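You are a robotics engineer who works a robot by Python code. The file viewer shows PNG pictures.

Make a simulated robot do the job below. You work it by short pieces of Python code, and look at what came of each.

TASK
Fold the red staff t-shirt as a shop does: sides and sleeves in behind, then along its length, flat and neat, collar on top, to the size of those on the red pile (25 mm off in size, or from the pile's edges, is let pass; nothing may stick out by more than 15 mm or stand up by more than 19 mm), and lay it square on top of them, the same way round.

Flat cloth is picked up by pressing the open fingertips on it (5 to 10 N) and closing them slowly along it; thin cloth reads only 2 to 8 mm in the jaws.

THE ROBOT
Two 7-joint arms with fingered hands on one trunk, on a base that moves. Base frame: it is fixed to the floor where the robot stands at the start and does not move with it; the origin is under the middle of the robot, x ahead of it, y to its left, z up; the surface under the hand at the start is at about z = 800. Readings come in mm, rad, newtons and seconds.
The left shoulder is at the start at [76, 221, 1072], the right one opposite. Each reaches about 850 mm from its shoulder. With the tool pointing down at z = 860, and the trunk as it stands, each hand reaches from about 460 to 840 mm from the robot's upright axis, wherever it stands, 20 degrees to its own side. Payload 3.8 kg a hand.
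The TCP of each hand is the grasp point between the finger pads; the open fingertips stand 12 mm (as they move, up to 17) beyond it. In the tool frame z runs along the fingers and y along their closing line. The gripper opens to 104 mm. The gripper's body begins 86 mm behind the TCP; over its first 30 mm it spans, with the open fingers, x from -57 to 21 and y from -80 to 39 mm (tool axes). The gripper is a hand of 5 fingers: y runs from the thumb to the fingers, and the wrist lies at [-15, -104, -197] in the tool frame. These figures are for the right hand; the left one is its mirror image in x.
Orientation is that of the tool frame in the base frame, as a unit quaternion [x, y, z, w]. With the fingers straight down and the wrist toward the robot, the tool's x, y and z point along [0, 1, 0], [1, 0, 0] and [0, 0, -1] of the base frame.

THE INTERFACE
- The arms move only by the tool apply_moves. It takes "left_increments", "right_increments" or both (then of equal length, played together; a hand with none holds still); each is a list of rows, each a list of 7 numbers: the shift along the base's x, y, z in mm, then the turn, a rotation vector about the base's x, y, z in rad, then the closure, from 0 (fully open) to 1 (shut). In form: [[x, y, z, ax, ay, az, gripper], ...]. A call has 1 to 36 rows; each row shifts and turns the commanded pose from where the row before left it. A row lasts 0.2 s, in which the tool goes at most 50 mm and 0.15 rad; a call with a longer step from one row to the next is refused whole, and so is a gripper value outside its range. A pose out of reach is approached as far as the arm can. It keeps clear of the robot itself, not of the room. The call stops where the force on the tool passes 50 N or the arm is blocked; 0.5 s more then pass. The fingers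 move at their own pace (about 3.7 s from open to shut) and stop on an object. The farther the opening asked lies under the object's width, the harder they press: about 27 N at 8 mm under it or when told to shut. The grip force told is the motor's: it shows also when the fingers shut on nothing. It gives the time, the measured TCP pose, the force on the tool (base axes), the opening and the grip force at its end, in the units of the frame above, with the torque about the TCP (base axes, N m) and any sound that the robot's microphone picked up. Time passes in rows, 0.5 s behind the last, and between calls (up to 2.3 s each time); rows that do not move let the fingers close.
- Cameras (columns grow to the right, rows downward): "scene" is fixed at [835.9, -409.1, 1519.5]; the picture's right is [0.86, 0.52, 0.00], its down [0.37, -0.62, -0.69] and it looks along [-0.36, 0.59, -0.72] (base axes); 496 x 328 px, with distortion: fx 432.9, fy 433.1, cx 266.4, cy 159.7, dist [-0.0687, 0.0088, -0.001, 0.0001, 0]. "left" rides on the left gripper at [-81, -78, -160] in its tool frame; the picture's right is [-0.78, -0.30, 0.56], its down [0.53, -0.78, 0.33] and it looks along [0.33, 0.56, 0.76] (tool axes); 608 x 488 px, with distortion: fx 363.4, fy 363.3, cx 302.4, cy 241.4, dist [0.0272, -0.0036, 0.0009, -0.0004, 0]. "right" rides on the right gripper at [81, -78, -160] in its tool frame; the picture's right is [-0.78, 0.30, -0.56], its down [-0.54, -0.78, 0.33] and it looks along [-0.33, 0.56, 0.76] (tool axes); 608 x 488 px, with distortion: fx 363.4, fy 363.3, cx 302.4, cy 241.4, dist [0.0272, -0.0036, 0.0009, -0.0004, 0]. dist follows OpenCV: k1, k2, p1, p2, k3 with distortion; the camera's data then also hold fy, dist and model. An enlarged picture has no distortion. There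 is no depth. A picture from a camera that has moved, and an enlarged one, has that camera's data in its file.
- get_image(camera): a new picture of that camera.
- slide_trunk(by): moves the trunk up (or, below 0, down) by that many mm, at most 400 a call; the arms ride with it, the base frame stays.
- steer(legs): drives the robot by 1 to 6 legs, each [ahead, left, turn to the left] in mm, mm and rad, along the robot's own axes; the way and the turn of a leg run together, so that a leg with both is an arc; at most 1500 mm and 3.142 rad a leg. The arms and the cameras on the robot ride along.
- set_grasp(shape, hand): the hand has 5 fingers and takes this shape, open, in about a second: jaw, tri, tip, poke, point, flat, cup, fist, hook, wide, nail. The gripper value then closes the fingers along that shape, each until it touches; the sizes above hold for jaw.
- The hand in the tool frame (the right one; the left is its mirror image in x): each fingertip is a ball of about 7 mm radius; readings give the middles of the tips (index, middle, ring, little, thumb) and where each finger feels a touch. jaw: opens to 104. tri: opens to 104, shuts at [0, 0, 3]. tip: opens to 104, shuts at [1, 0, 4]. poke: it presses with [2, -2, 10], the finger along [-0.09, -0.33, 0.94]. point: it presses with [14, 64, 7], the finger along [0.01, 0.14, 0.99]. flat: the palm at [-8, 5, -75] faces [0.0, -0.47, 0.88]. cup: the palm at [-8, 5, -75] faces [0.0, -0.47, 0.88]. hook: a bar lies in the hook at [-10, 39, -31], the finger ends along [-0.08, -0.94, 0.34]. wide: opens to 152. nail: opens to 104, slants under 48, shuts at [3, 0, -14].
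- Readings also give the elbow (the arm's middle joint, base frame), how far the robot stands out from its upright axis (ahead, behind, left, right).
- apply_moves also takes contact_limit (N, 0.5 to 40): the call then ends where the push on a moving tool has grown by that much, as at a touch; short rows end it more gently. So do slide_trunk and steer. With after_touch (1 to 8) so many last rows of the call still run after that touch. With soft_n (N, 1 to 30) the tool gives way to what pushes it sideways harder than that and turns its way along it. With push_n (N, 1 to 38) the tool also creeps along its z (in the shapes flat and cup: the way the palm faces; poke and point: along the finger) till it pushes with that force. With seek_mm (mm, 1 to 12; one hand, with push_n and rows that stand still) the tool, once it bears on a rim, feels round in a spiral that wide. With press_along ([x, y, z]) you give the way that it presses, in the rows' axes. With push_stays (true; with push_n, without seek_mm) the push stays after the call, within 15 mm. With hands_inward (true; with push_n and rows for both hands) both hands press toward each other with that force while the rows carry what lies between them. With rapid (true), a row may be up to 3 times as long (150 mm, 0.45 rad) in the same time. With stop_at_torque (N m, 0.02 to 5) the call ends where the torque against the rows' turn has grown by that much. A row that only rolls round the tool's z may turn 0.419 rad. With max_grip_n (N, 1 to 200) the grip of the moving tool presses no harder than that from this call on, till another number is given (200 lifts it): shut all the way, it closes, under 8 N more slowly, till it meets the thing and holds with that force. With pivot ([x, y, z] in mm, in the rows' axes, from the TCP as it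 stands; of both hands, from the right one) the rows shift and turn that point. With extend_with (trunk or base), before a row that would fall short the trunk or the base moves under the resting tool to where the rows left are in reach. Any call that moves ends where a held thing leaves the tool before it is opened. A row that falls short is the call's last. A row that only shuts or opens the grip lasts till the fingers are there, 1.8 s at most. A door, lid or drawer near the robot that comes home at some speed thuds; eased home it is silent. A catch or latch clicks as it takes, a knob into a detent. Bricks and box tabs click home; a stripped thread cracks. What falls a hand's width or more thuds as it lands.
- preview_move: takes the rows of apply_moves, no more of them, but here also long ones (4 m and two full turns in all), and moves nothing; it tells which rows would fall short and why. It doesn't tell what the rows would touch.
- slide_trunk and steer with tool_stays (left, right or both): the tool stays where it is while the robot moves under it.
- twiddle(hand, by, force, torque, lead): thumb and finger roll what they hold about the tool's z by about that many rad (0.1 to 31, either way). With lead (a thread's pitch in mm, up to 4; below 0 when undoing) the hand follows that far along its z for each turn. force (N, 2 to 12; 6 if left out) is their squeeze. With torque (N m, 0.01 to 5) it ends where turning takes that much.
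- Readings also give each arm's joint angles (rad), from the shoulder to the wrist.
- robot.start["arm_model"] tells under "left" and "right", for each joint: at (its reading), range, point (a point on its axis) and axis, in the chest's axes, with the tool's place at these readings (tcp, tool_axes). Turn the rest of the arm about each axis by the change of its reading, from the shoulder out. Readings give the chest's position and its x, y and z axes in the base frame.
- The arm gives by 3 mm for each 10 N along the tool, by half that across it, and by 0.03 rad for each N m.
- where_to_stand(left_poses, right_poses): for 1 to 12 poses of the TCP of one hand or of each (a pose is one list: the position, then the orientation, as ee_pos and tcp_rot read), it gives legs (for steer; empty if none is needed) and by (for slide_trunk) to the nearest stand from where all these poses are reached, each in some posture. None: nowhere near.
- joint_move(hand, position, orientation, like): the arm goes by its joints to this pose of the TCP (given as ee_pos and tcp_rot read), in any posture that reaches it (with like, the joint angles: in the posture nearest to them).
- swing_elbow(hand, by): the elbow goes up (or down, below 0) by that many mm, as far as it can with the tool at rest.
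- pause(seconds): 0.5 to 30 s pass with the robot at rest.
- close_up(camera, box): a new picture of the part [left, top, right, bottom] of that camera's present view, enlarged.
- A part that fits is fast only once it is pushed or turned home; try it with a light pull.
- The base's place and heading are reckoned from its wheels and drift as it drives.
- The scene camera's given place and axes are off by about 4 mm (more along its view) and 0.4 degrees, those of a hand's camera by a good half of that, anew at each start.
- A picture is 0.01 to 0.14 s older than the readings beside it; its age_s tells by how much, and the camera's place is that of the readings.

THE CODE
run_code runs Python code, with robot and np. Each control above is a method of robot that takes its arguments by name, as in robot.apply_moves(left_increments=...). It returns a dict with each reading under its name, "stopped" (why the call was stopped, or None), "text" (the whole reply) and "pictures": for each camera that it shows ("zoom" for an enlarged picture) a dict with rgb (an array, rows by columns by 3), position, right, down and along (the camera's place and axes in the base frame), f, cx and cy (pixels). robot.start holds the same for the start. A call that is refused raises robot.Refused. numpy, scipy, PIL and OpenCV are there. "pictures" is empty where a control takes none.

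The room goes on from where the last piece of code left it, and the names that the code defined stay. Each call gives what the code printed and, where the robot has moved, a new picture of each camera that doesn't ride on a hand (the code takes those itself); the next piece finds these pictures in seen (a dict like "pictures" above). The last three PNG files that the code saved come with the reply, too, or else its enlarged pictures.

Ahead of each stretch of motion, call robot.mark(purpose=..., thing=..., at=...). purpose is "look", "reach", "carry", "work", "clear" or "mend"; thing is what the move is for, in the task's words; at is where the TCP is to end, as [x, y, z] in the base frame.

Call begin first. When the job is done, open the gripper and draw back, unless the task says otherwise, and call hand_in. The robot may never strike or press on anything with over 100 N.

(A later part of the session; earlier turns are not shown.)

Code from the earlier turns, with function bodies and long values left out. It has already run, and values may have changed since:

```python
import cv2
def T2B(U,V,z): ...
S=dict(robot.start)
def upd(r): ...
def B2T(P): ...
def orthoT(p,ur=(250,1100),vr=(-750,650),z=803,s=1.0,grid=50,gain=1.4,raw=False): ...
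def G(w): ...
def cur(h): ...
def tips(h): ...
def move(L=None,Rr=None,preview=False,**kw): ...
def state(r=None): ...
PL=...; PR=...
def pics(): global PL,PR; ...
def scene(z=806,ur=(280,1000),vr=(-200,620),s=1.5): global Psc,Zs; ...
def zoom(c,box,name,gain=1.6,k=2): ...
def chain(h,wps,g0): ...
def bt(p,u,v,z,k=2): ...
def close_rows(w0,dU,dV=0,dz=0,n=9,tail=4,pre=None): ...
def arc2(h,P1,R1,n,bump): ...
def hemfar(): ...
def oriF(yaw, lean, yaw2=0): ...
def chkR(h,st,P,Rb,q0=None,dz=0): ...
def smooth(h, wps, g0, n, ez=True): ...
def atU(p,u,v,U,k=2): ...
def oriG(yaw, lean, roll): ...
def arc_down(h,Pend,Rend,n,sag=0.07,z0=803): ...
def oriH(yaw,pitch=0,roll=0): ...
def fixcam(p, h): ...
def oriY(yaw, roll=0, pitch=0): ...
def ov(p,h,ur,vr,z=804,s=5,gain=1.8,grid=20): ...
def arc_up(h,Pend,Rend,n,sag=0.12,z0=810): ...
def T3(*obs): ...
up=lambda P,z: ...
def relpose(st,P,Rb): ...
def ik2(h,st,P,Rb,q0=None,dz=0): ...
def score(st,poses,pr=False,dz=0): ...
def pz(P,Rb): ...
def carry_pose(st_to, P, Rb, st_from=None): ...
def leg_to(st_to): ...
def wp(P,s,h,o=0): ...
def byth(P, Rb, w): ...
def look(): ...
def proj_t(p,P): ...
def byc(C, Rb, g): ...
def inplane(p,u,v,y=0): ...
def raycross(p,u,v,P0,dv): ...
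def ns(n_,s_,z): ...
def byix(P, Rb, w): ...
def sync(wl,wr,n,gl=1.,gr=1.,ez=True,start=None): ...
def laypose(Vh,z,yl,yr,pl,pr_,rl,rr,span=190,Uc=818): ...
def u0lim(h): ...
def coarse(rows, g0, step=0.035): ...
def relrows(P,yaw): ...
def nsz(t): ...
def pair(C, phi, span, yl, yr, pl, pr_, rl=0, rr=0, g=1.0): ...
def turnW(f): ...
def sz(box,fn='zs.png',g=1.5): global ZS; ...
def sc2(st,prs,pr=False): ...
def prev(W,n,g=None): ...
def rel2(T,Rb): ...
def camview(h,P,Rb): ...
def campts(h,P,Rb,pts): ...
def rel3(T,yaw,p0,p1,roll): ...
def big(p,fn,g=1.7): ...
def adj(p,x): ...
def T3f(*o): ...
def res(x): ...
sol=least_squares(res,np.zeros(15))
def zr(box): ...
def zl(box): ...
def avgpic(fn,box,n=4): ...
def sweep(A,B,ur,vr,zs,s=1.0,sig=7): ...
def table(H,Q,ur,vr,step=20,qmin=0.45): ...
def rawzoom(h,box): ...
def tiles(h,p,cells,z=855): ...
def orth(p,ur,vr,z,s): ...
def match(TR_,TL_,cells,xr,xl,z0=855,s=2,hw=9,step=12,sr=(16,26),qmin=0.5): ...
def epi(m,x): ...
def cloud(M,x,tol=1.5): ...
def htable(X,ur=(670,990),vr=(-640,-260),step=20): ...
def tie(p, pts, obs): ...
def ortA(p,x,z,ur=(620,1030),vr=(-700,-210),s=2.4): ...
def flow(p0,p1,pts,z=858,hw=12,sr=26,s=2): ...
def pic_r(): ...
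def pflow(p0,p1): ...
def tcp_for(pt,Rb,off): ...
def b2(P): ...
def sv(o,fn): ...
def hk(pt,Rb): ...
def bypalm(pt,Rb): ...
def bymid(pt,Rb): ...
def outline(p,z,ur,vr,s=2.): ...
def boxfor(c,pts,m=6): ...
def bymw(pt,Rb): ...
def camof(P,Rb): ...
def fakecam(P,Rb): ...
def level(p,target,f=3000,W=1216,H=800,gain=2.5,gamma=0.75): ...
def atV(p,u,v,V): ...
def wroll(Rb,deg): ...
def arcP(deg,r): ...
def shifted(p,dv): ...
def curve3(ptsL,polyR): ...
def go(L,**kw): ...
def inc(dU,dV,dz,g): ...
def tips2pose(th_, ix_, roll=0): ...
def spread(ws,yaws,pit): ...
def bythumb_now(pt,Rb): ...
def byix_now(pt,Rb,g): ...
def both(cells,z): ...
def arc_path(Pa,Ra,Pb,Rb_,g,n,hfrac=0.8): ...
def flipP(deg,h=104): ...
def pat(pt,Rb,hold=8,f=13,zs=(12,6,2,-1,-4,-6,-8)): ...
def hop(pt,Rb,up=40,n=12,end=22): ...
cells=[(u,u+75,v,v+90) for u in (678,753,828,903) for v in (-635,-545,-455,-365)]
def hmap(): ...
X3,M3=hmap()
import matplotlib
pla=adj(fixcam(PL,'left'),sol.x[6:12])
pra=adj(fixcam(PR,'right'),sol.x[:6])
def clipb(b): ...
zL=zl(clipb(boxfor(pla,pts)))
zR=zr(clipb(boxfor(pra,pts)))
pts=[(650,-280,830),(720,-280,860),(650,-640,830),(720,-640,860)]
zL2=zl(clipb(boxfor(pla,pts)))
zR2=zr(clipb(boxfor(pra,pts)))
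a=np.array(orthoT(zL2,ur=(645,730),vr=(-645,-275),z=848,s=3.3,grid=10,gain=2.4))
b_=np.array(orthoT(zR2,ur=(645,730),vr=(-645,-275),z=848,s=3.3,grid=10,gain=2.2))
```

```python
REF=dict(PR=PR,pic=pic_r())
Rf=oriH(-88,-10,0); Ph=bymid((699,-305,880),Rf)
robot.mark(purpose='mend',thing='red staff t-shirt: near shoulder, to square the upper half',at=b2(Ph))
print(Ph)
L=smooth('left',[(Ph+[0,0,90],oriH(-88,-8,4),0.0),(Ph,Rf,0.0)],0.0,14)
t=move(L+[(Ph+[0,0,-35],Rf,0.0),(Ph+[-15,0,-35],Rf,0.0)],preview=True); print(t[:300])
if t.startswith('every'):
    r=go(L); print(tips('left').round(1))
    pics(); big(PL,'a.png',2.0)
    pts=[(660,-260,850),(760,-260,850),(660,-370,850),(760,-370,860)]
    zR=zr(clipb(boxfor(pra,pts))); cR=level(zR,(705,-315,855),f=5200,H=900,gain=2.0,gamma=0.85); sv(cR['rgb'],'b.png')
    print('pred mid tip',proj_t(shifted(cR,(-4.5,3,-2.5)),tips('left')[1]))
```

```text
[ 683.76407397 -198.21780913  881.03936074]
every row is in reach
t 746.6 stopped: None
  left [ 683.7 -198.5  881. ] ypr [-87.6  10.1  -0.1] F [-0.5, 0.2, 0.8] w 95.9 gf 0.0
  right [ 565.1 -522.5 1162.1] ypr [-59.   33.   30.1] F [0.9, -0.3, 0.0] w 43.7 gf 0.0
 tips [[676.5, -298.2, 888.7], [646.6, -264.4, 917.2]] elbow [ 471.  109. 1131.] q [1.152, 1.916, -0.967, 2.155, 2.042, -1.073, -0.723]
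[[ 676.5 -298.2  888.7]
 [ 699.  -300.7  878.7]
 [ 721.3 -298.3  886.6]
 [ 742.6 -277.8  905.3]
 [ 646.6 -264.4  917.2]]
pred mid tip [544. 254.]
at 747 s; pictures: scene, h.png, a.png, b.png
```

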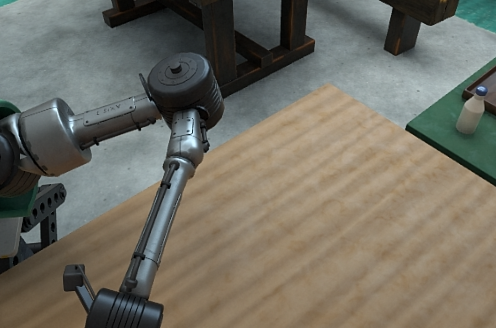

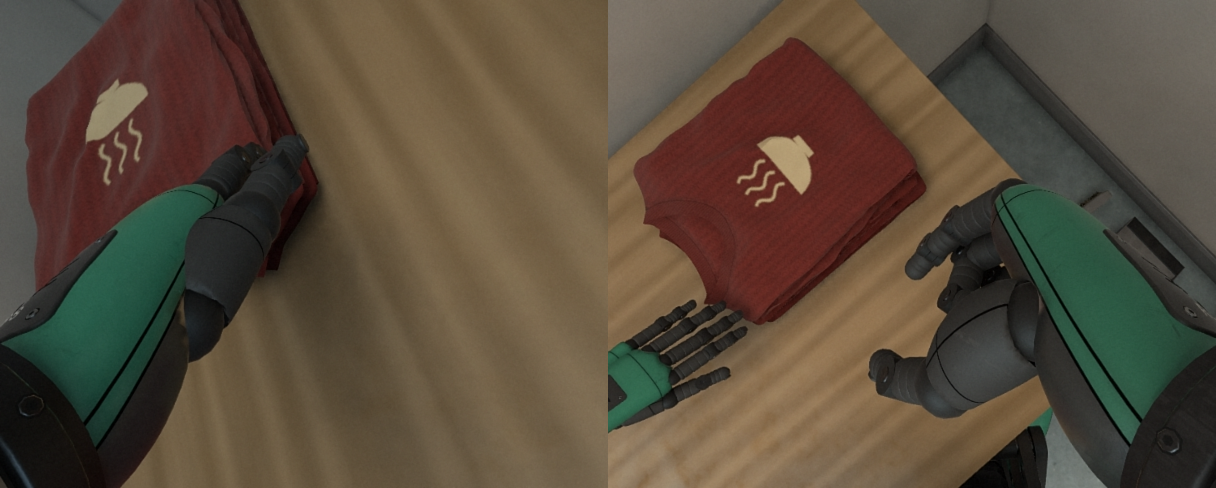

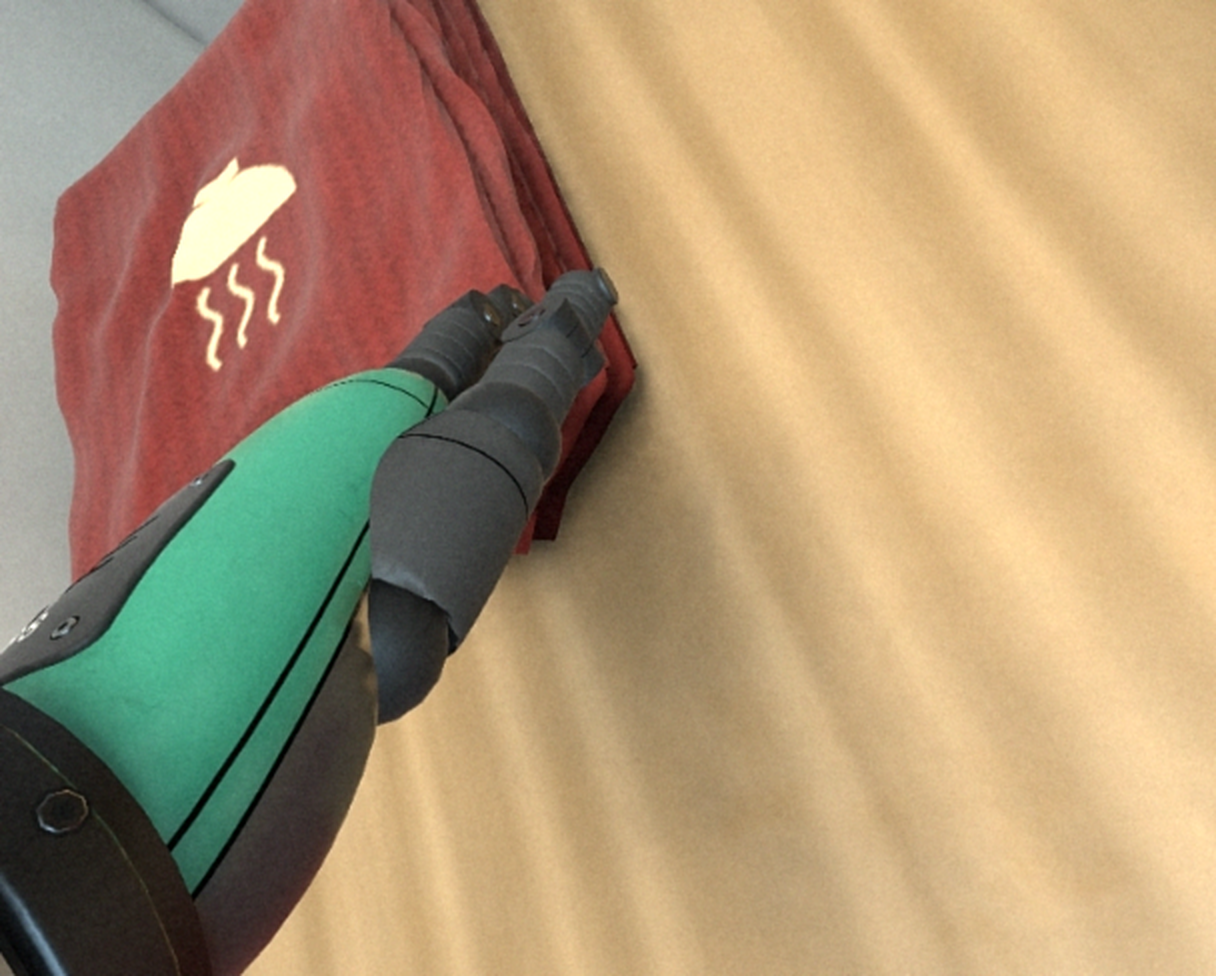

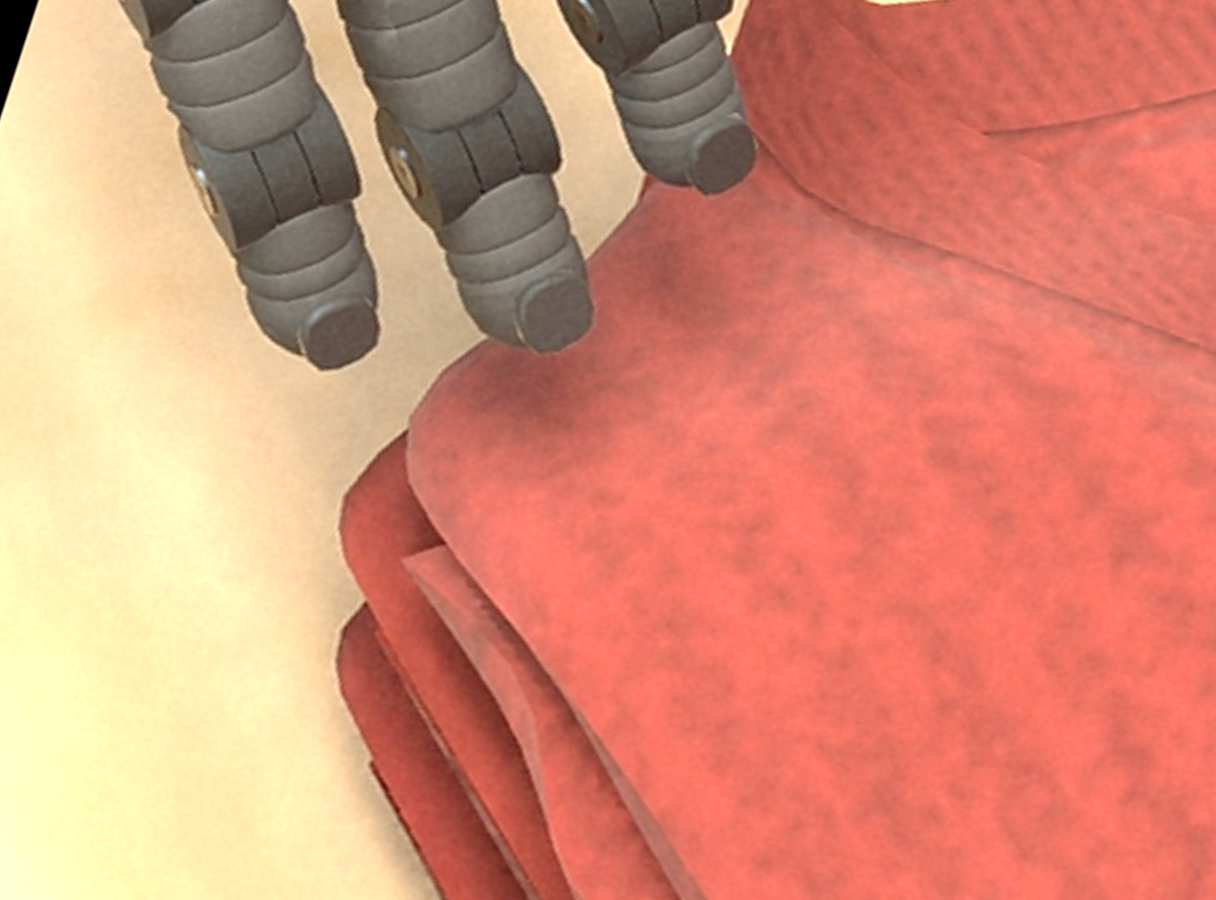

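```python
tp=tips('left'); cRt=tie(cR,[tp[1]],[(525,283)])
print('hem corner',bt(cRt,405,560,843,1),bt(cRt,445,545,846,1))
print('shoulder line',[bt(cRt,u,v,z,1).tolist() for u,v,z in [(410,450,850),(440,378,850),(490,338,849),(590,258,846),(640,200,843),(755,135,843)]])
print('near edge',[bt(cRt,u,v,z,1).tolist() for u,v,z in [(445,545,853),(540,670,855)]])
```

```text
shift [-2.   3.2  1.2]
hem corner [ 680. -307.  843.] [ 684.1 -308.9  846. ]
shoulder line [[685.3, -298.4, 850.0], [692.5, -291.8, 850.0], [700.0, -289.4, 849.0], [715.7, -284.0, 846.0], [725.3, -278.3, 843.0], [741.3, -276.9, 843.0]]
near edge [[682.5, -312.2, 853.0], [684.0, -331.4, 855.0]]
at 747 s; pictures: none, as the robot has not moved
```

```python
P0,R0=cur('left'); mo=R0.inv().apply(T2B(*(tips('left')[1]-P0)))
def bymid_now(pt,Rb): return (np.array(pt,float)-B2T(Rb.apply(mo)),Rb,0.0)
robot.mark(purpose='mend',thing='red staff t-shirt: draw the upper half square',at=b2(bymid_now((698,-298.5,845),Rf)[0]))
r=go([bymid_now(p_,Rf) for p_ in [(703,-299.5,869),(706,-298.5,858),(706,-298.5,852),(706,-298.5,848),(706,-298.5,845),(706,-298.5,842),(706,-298.5,839)]],contact_limit=3.5)
print(tips('left').round(1))
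def flow(pa,pb,z=856,s=3):
    ur=(660,990); vr=(-640,-260)
    A,ra=orth(adj(fixcam(pa,'right'),sol.x[:6]),ur,vr,z,s); B,rb=orth(adj(fixcam(pb,'right'),sol.x[:6]),ur,vr,z,s)
    k=14*s; m=16*s
    print('     ',' '.join(f'{v:>11d}' for v in (-325,-380,-440,-520,-590)))
    for u in (945,900,820,750,708):
        row=[]
        for v in (-325,-380,-440,-520,-590):
            i,j=int((ur[1]-u)*s),int((vr[1]-v)*s)
            try:
                C=cv2.matchTemplate(B[max(i-k-m,0):i+k+m+1,j-k-m:j+k+m+1],A[i-k:i+k+1,j-k:j+k+1],cv2.TM_CCOEFF_NORMED); y,x=np.unravel_index(C.argmax(),C.shape)
                row.append(f'{-(y-min(m,i-k))/s:5.1f},{-(x-m)/s:5.1f}' if C.max()>0.5 else '      .    ')
            except Exception: row.append('      x    ')
        print(f'{u:5d}',' '.join(row))
p1=pic_r(); flow(REF['pic'],p1)
```

```text
t 749.1 stopped: stopped in row 7 (left hand): the force on the tool changed by as much as was asked; the commanded pose now lies on the row's line, as far along as the tool got
  left [ 692.3 -196.4  846.9] ypr [-88.1   9.7  -0. ] F [-0.6, 0.6, 1.0] w 95.9 gf 0.1
  right [ 565.  -522.7 1162.1] ypr [-59.   33.   30.1] F [1.1, -0.2, -0.2] w 43.7 gf 0.1
 tips [[684.3, -295.9, 855.2], [654.7, -261.7, 883.5]] elbow [ 479.  105. 1126.] q [1.112, 1.885, -1.033, 2.122, 2.011, -0.993, -0.78]
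[[ 684.3 -295.9  855.2]
 [ 707.8 -303.7  847.8]
 [ 729.1 -296.4  853.1]
 [ 750.5 -276.   871.6]
 [ 654.7 -261.7  883.5]]
             -325        -380        -440        -520        -590
  945  -0.3,  0.3   0.0,  0.3   0.0,  0.3   0.0,  0.0   0.0,  0.0
  900   0.0,  0.3   0.0,  0.3   0.0,  0.3   0.0,  0.0   0.0,  0.0
  820  -0.3,  0.3   0.0,  0.0   0.0,  0.0   0.0,  0.0   0.0,  0.0
  750   0.7,  0.7   0.0,  0.0   0.0,  0.0   0.0,  0.3   0.0,  0.0
  708       .      -0.3,  0.0  -0.3,  0.0  -0.3,  0.0   0.0,  0.0
at 749 s; pictures: scene, 1620_zoom.png
```

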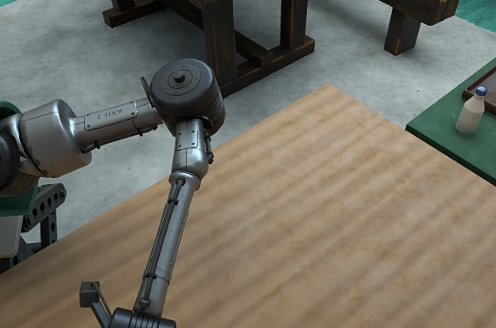

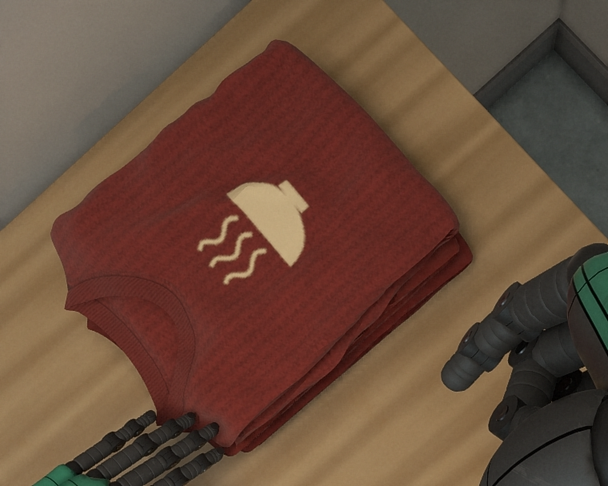

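```python
Fz=S['left_force'][2]; print('Fz',Fz)
if 2.0<Fz<9:
    rows=[inc(-2,0,0,0.0)]+[inc(-3,0,0,0.0)]*2
    r=upd(robot.apply_moves(left_increments=rows)); state(r); print(tips('left')[1].round(1))
p2=pic_r(); flow(REF['pic'],p2)
sv(ortA(p2,sol.x[:6],860,ur=(640,1040),vr=(-690,-230),s=2.4),'b.png')
```

```text
Fz 1.0
             -325        -380        -440        -520        -590
  945  -0.3,  0.0   0.0,  0.0   0.0,  0.0   0.0,  0.0   0.0,  0.0
  900  -0.3,  0.0   0.0,  0.0   0.0,  0.0   0.0,  0.0   0.0,  0.0
  820  -0.3,  0.0   0.0,  0.0   0.0,  0.0   0.0,  0.0   0.0,  0.0
  750   0.7,  0.7  -0.3,  0.0   0.0,  0.0   0.0,  0.0   0.0,  0.0
  708       .      -0.3, -0.3  -0.3,  0.0  -0.3,  0.0   0.0,  0.0
at 749 s; pictures: b.png
```

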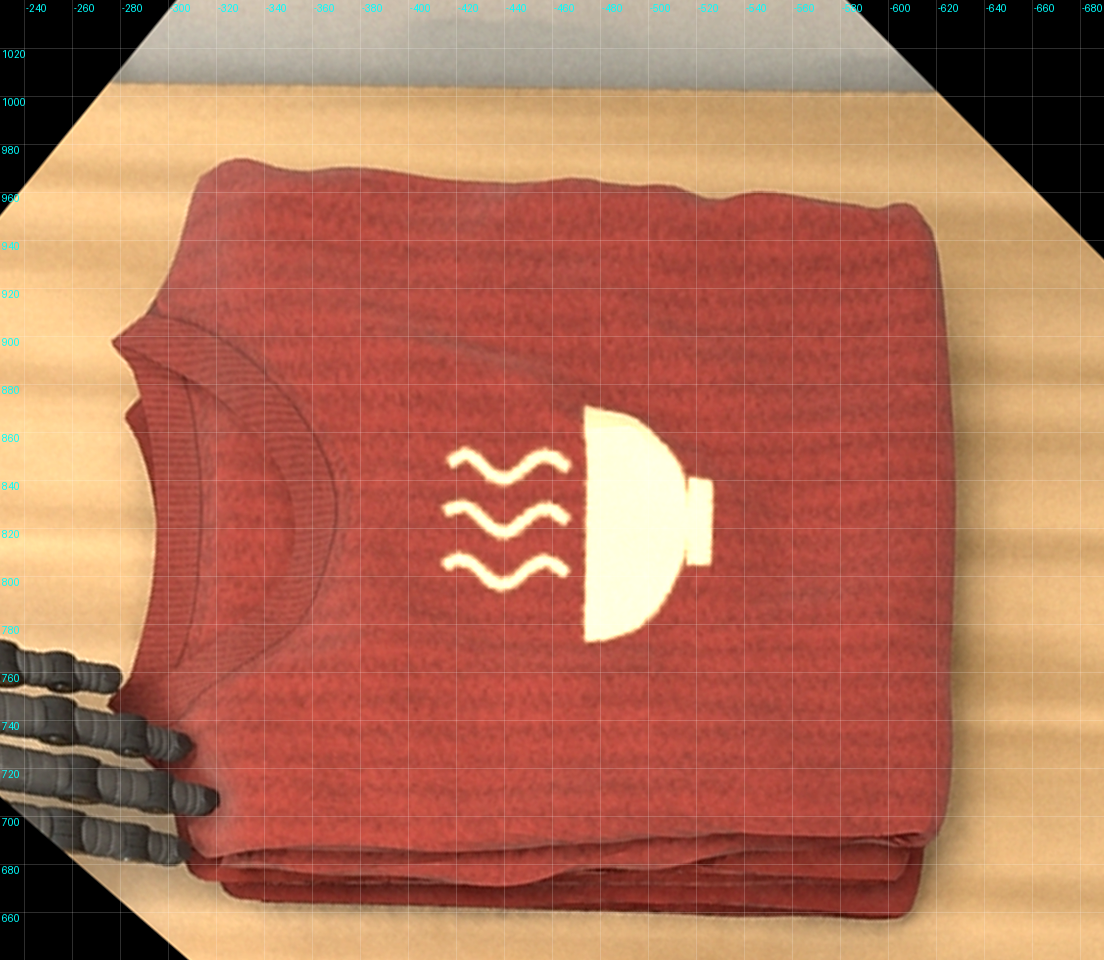

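```python
r=upd(robot.apply_moves(left_increments=[inc(0,1.2,-1.7,0.0),inc(0,1.2,-1.7,0.0),inc(0,0,0,0.0)])); state(r); print(tips('left')[1].round(1))
Fz=S['left_force'][2]
if 2.3<Fz<10:
    rows=[inc(-2,0,0,0.0)]+[inc(-3.2,0,0,0.0)]*2
    r=upd(robot.apply_moves(left_increments=rows)); state(r); print(tips('left')[1].round(1))
p2=pic_r(); flow(REF['pic'],p2)
sv(ortA(p2,sol.x[:6],860,ur=(640,1040),vr=(-690,-230),s=2.4),'b.png')
zR=zr(clipb(boxfor(pra,pts))); cR=level(zR,(705,-315,855),f=5200,H=900,gain=2.0,gamma=0.85); sv(cR['rgb'],'c.png')
```

```text
t 749.9 stopped: None
  left [ 692.  -194.3  843.7] ypr [-88.2   9.7   0.1] F [-0.7, 0.6, 1.6] w 95.9 gf 0.1
  right [ 565.  -522.5 1162.1] ypr [-59.   33.   30.1] F [1.2, -0.3, -0.1] w 43.7 gf 0.1
[ 704.7 -303.5  846.1]
             -325        -380        -440        -520        -590
  945  -0.3,  0.0   0.0,  0.0   0.0,  0.0   0.0,  0.0   0.0,  0.0
  900  -0.3,  0.0  -0.3,  0.0   0.0,  0.0   0.0,  0.0   0.0,  0.0
  820  -0.3,  0.0   0.0,  0.0   0.0,  0.0   0.0,  0.0   0.0,  0.0
  750   0.3,  0.7  -0.3,  0.0   0.0,  0.0  -0.3,  0.0   0.0,  0.0
  708       .      -0.3,  0.0  -0.3,  0.0  -0.3,  0.0   0.0,  0.0
at 750 s; pictures: scene, b.png, c.png
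```

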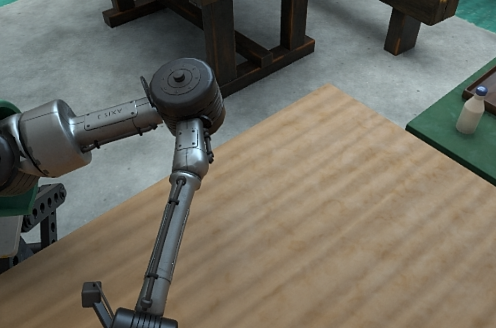

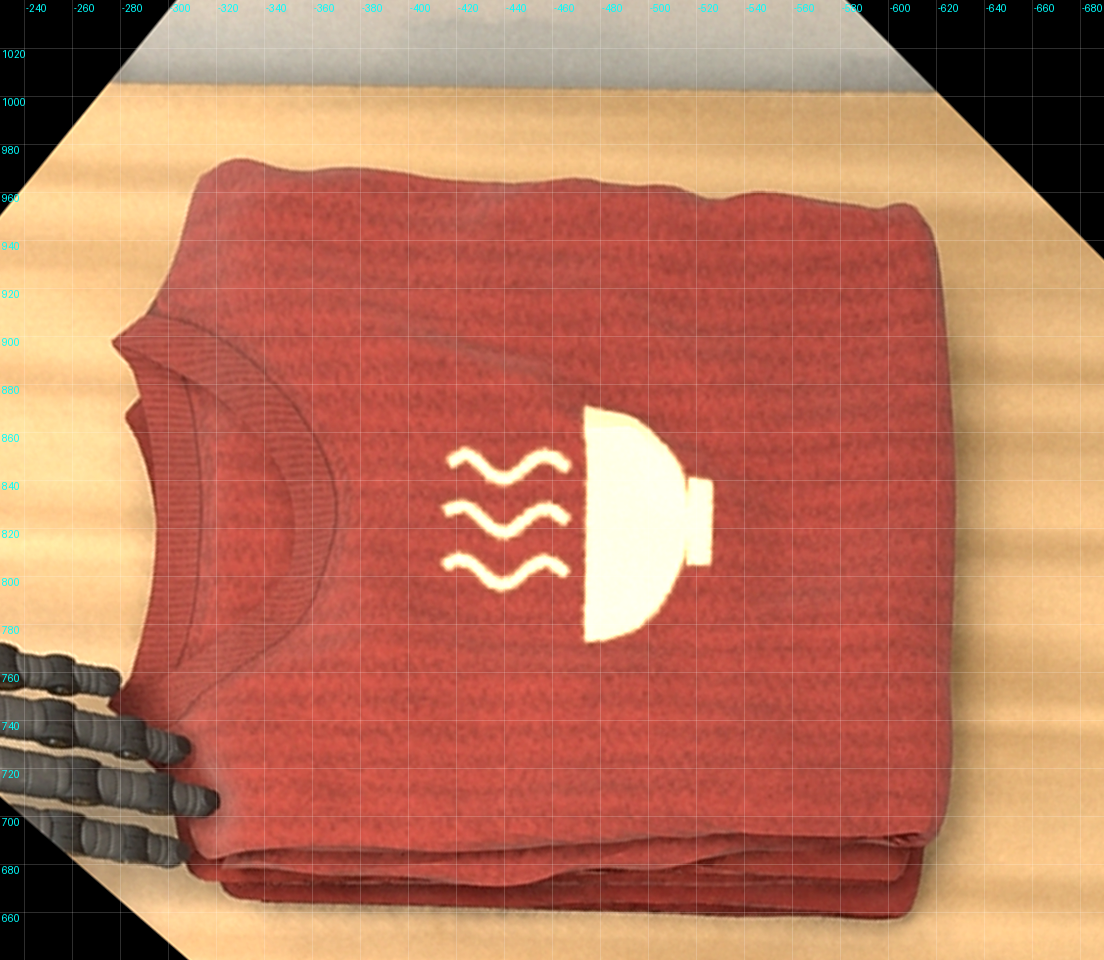

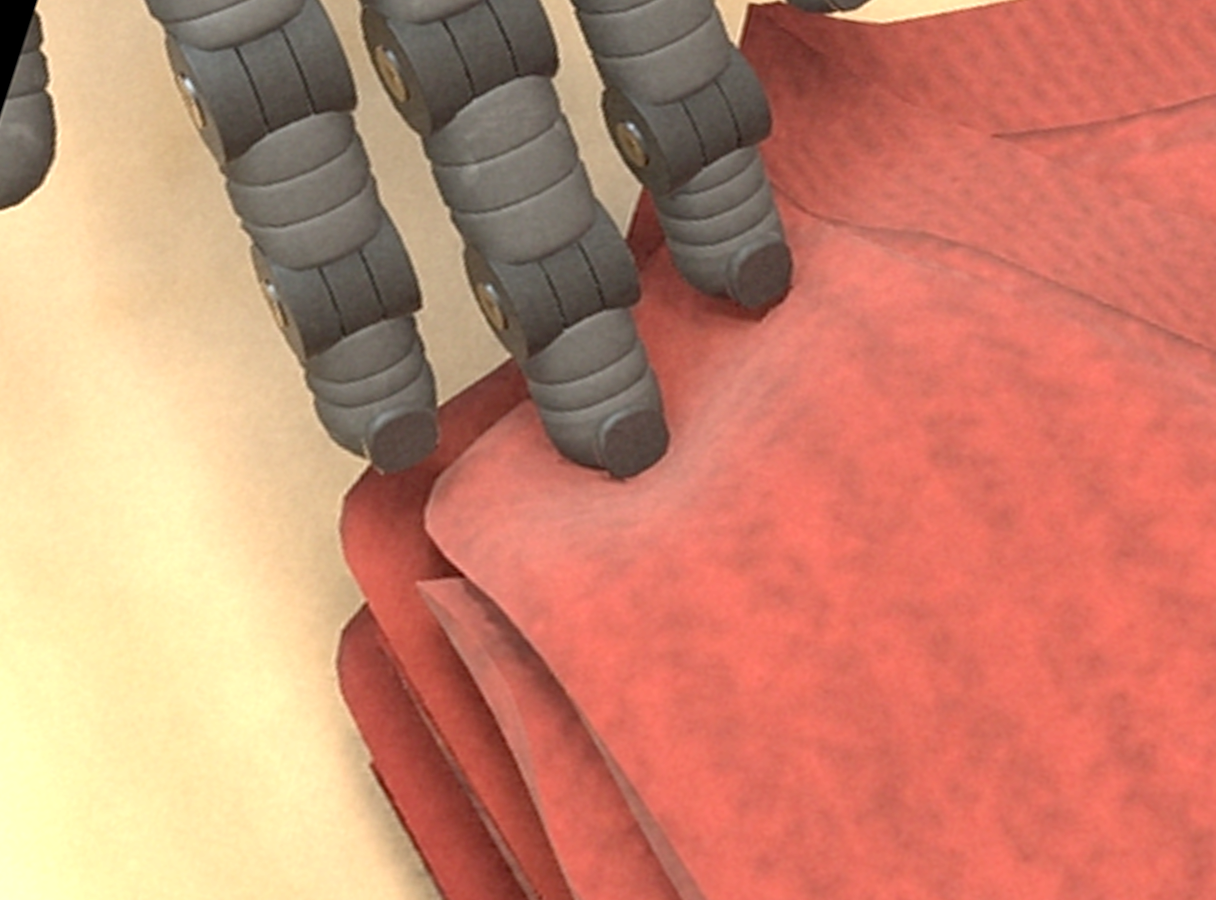

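```python
rows=[inc(0,1.2,-1.6,0.0),inc(-1,1.0,-1.4,0.0),inc(-2.5,0,0,0.0),inc(-3,0,0,0.0),inc(-2.5,0,0,0.0)]
r=upd(robot.apply_moves(left_increments=rows)); state(r); print(tips('left')[1:3].round(1))
p2=pic_r(); flow(REF['pic'],p2)
sv(ortA(p2,sol.x[:6],860,ur=(640,1040),vr=(-690,-230),s=2.4),'b.png')
zR=zr(clipb(boxfor(pra,pts))); cR=level(zR,(705,-315,855),f=5200,H=900,gain=2.0,gamma=0.85); sv(cR['rgb'],'c.png')
```

```text
t 751.4 stopped: None
  left [ 683.9 -192.1  842.4] ypr [-87.7   9.    0.3] F [1.1, -0.5, 5.0] w 95.9 gf 0.0
  right [ 564.9 -522.4 1162.2] ypr [-59.   33.   30.1] F [1.0, -0.2, 0.0] w 43.7 gf 0.1
[[ 700.9 -298.9  845.6]
 [ 721.3 -291.8  850.1]]
             -325        -380        -440        -520        -590
  945  -0.3,  0.3   0.0,  0.3   0.0,  0.3   0.0,  0.0   0.0,  0.0
  900  -0.3,  0.3  -0.7,  0.3  -0.3,  0.3   0.0,  0.0   0.0,  0.0
  820  -0.7,  0.3  -1.0,  0.3  -0.3,  0.3   0.0,  0.0   0.0,  0.0
  750  -2.0,  0.3  -0.3,  1.0  -0.7,  0.3  -0.3,  0.0   0.0,  0.0
  708       .      -1.0,  1.0  -0.3,  0.3  -0.3,  0.0   0.0,  0.0
at 751 s; pictures: scene, b.png, c.png
```

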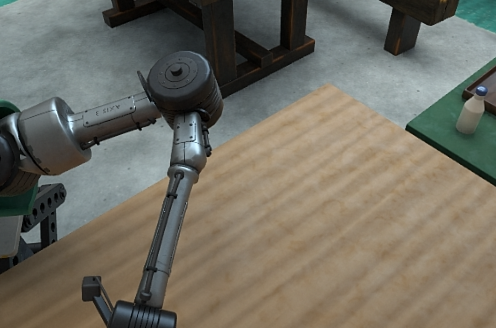

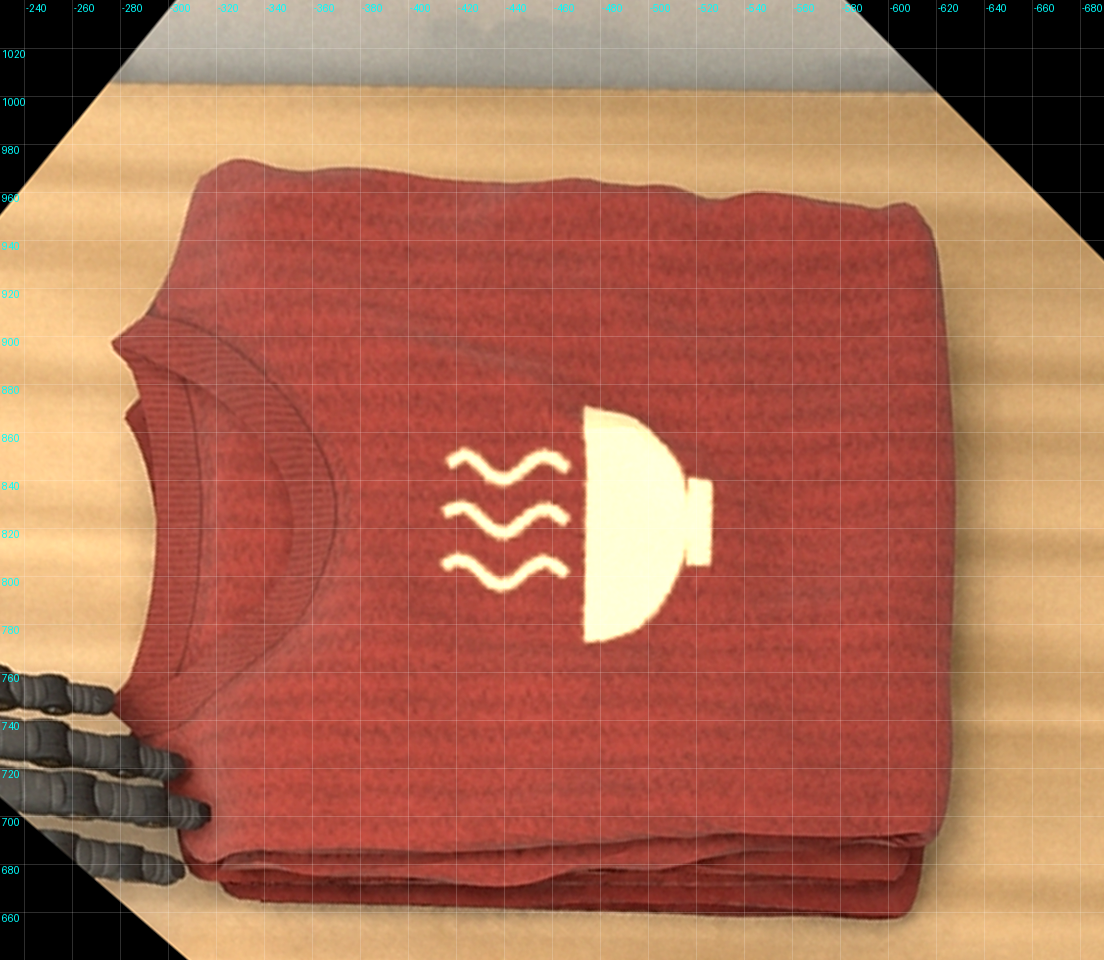

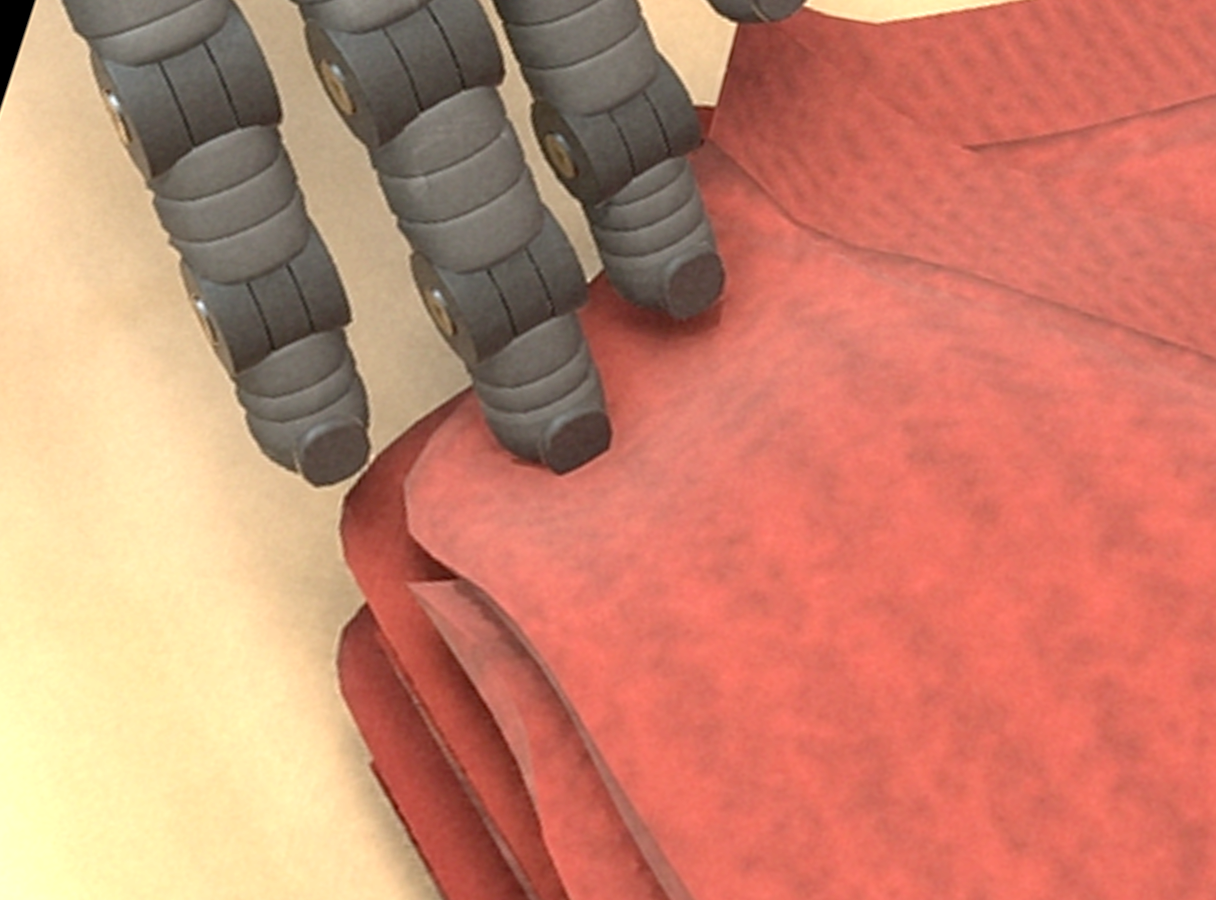

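```python
rows=[inc(-2.5,0,0,0.0),inc(-3,0,0,0.0),inc(-2.5,0,0,0.0)]
r=upd(robot.apply_moves(left_increments=rows)); state(r); print(tips('left')[1:3].round(1))
p2=pic_r(); flow(REF['pic'],p2)
sv(ortA(p2,sol.x[:6],860,ur=(640,1040),vr=(-690,-230),s=2.4),'b.png')
zR=zr(clipb(boxfor(pra,pts))); cR=level(zR,(705,-315,855),f=5200,H=900,gain=2.0,gamma=0.85); sv(cR['rgb'],'c.png')
```

```text
t 752.5 stopped: None
  left [ 676.  -192.7  842.8] ypr [-87.6   9.1   0.3] F [1.6, 0.2, 4.2] w 95.9 gf 0.0
  right [ 565.  -522.5 1162.2] ypr [-59.   33.   30.1] F [1.2, -0.1, -0.1] w 43.7 gf 0.0
[[ 690.  -298.5  845.7]
 [ 713.6 -292.3  850.3]]
             -325        -380        -440        -520        -590
  945  -6.3,  3.0  -2.3,  3.7  -0.7,  2.0  -0.7,  0.3   0.0,  0.3
  900  -6.0,  2.7  -5.0,  2.0  -1.0,  1.7  -0.3,  0.3  -0.3,  0.3
  820  -9.0,  1.3  -6.3,  2.3  -2.3,  2.7  -1.7,  1.0   0.0,  0.3
  750   5.0,-15.3  -5.0,  2.3  -3.3,  1.0  -1.0,  0.0   0.0, -0.3
  708       .      -6.0,  1.0  -3.0,  0.0  -1.0, -0.3  -0.3, -0.3
at 753 s; pictures: scene, b.png, c.png
```

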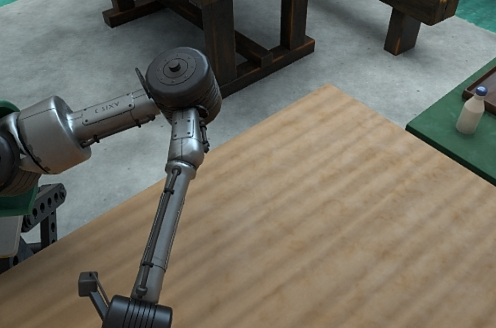

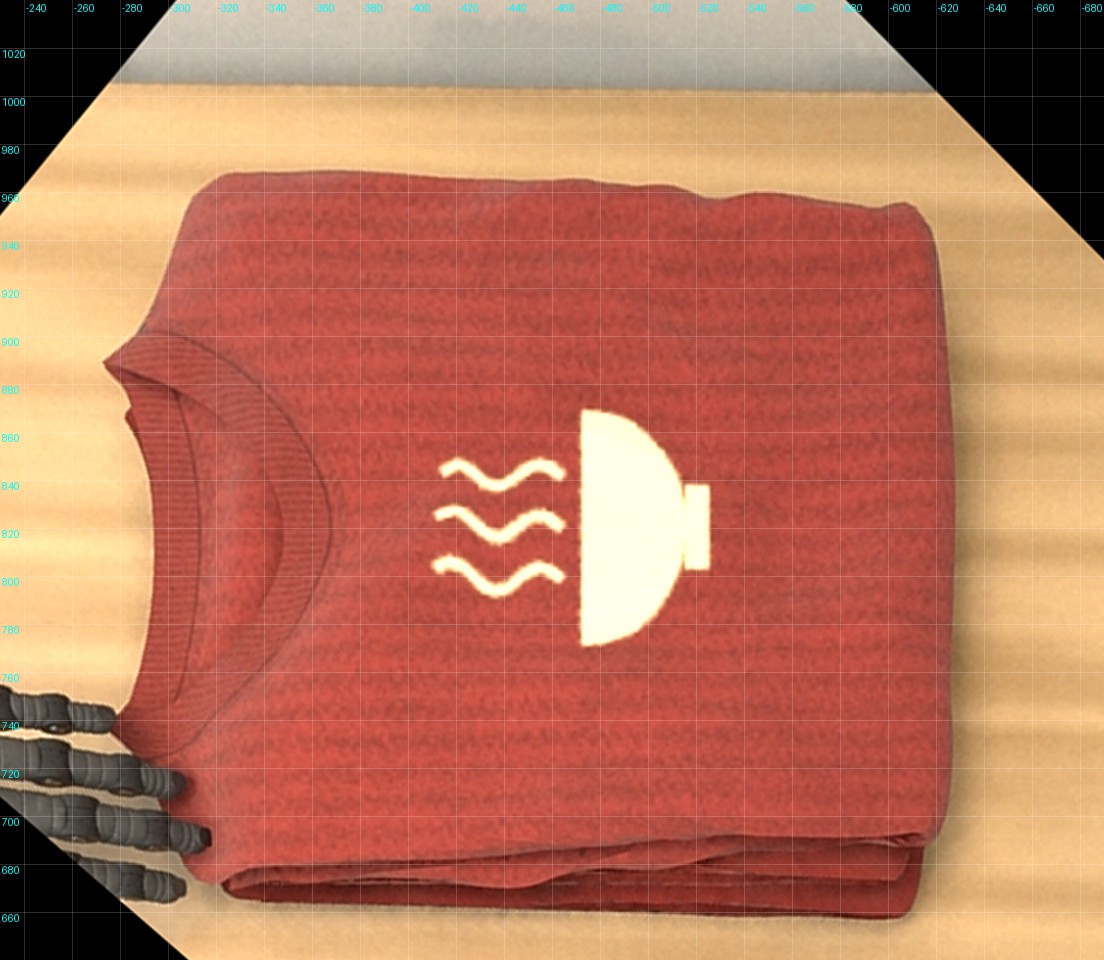

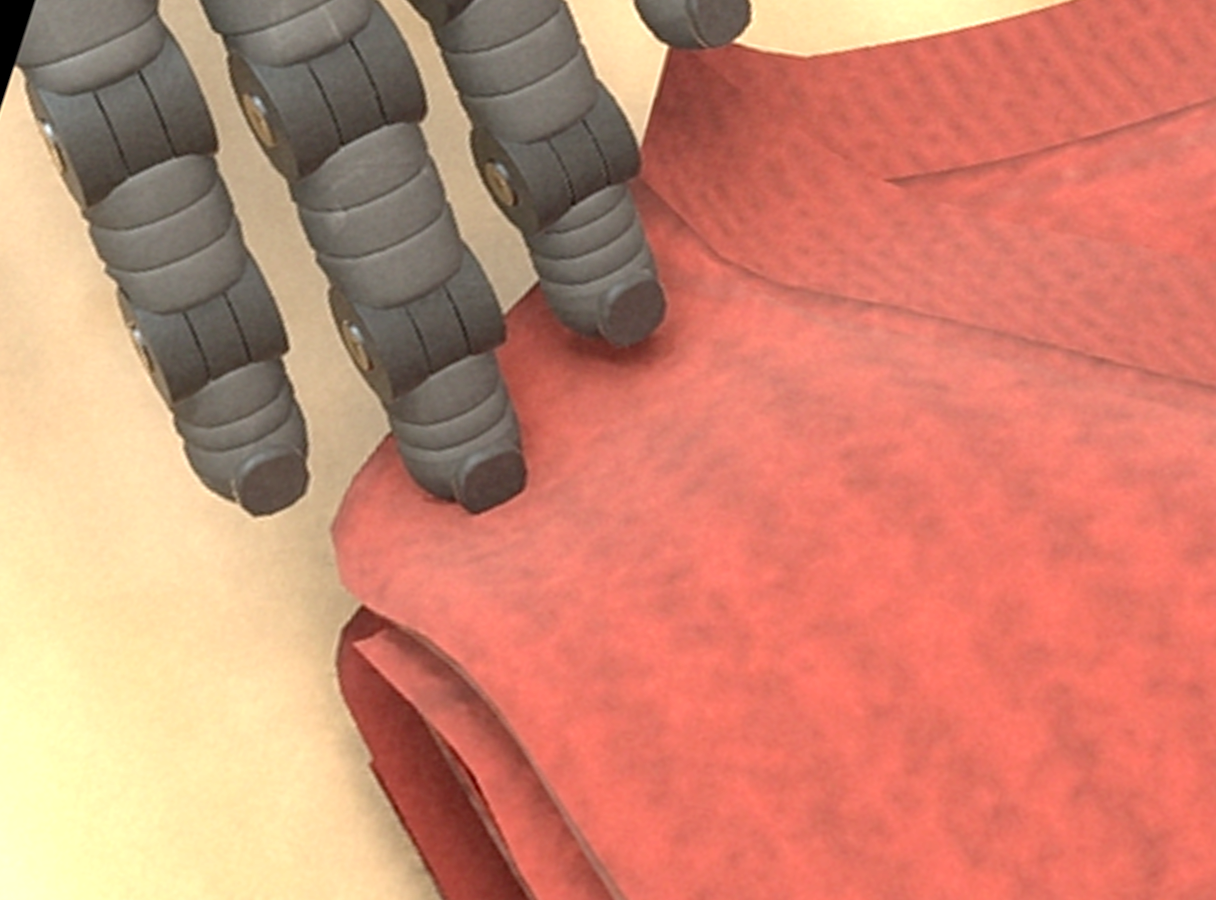

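```python
rows=[inc(2,0,0,0.0),inc(2.5,0,0,0.0),inc(2.5,0,0.5,0.0),inc(0.5,-1,4,0.0),inc(0,-1,10,0.0),inc(0,0,16,0.0),inc(0,0,12,0.0)]
r=upd(robot.apply_moves(left_increments=rows)); state(r); print(tips('left')[1:3].round(1))
p2=pic_r(); flow(REF['pic'],p2)
sv(ortA(p2,sol.x[:6],860,ur=(640,1040),vr=(-690,-230),s=2.4),'b.png')
pts2=[(650,-280,830),(720,-280,860),(650,-640,830),(720,-640,860)]
zR2=zr(clipb(boxfor(pra,pts2))); sv(orthoT(zR2,ur=(645,730),vr=(-645,-275),z=848,s=3.3,grid=10,gain=2.2),'c.png')
pics(); big(PL,'a.png',2.0)
```

```text
t 754.4 stopped: None
  left [ 682.2 -194.2  883.5] ypr [-88.1   9.7   0.1] F [-0.5, 0.4, 0.6] w 95.9 gf 0.1
  right [ 564.9 -522.5 1162.2] ypr [-59.   33.   30.1] F [1.0, 0.0, 0.4] w 43.7 gf 0.2
[[ 696.1 -301.8  885.8]
 [ 719.  -294.2  889.7]]
             -325        -380        -440        -520        -590
  945  -5.7,  2.7  -1.7,  3.0  -0.3,  1.3  -0.3,  0.0   0.0,  0.0
  900  -5.3,  2.0  -4.3,  1.7  -0.7,  1.0   0.0,  0.0   0.0,  0.0
  820  -7.0,  0.7  -5.0,  1.3  -3.0,  2.3  -1.3,  0.7   0.0,  0.0
  750   8.0,-16.0  -3.7,  1.0  -2.3,  0.3  -0.7,  0.0  -0.3,  0.0
  708  -6.7, -1.3  -4.3, -0.3  -2.3, -0.3  -1.0, -0.3  -0.3, -0.3
at 754 s; pictures: scene, c.png, h.png, a.png
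```

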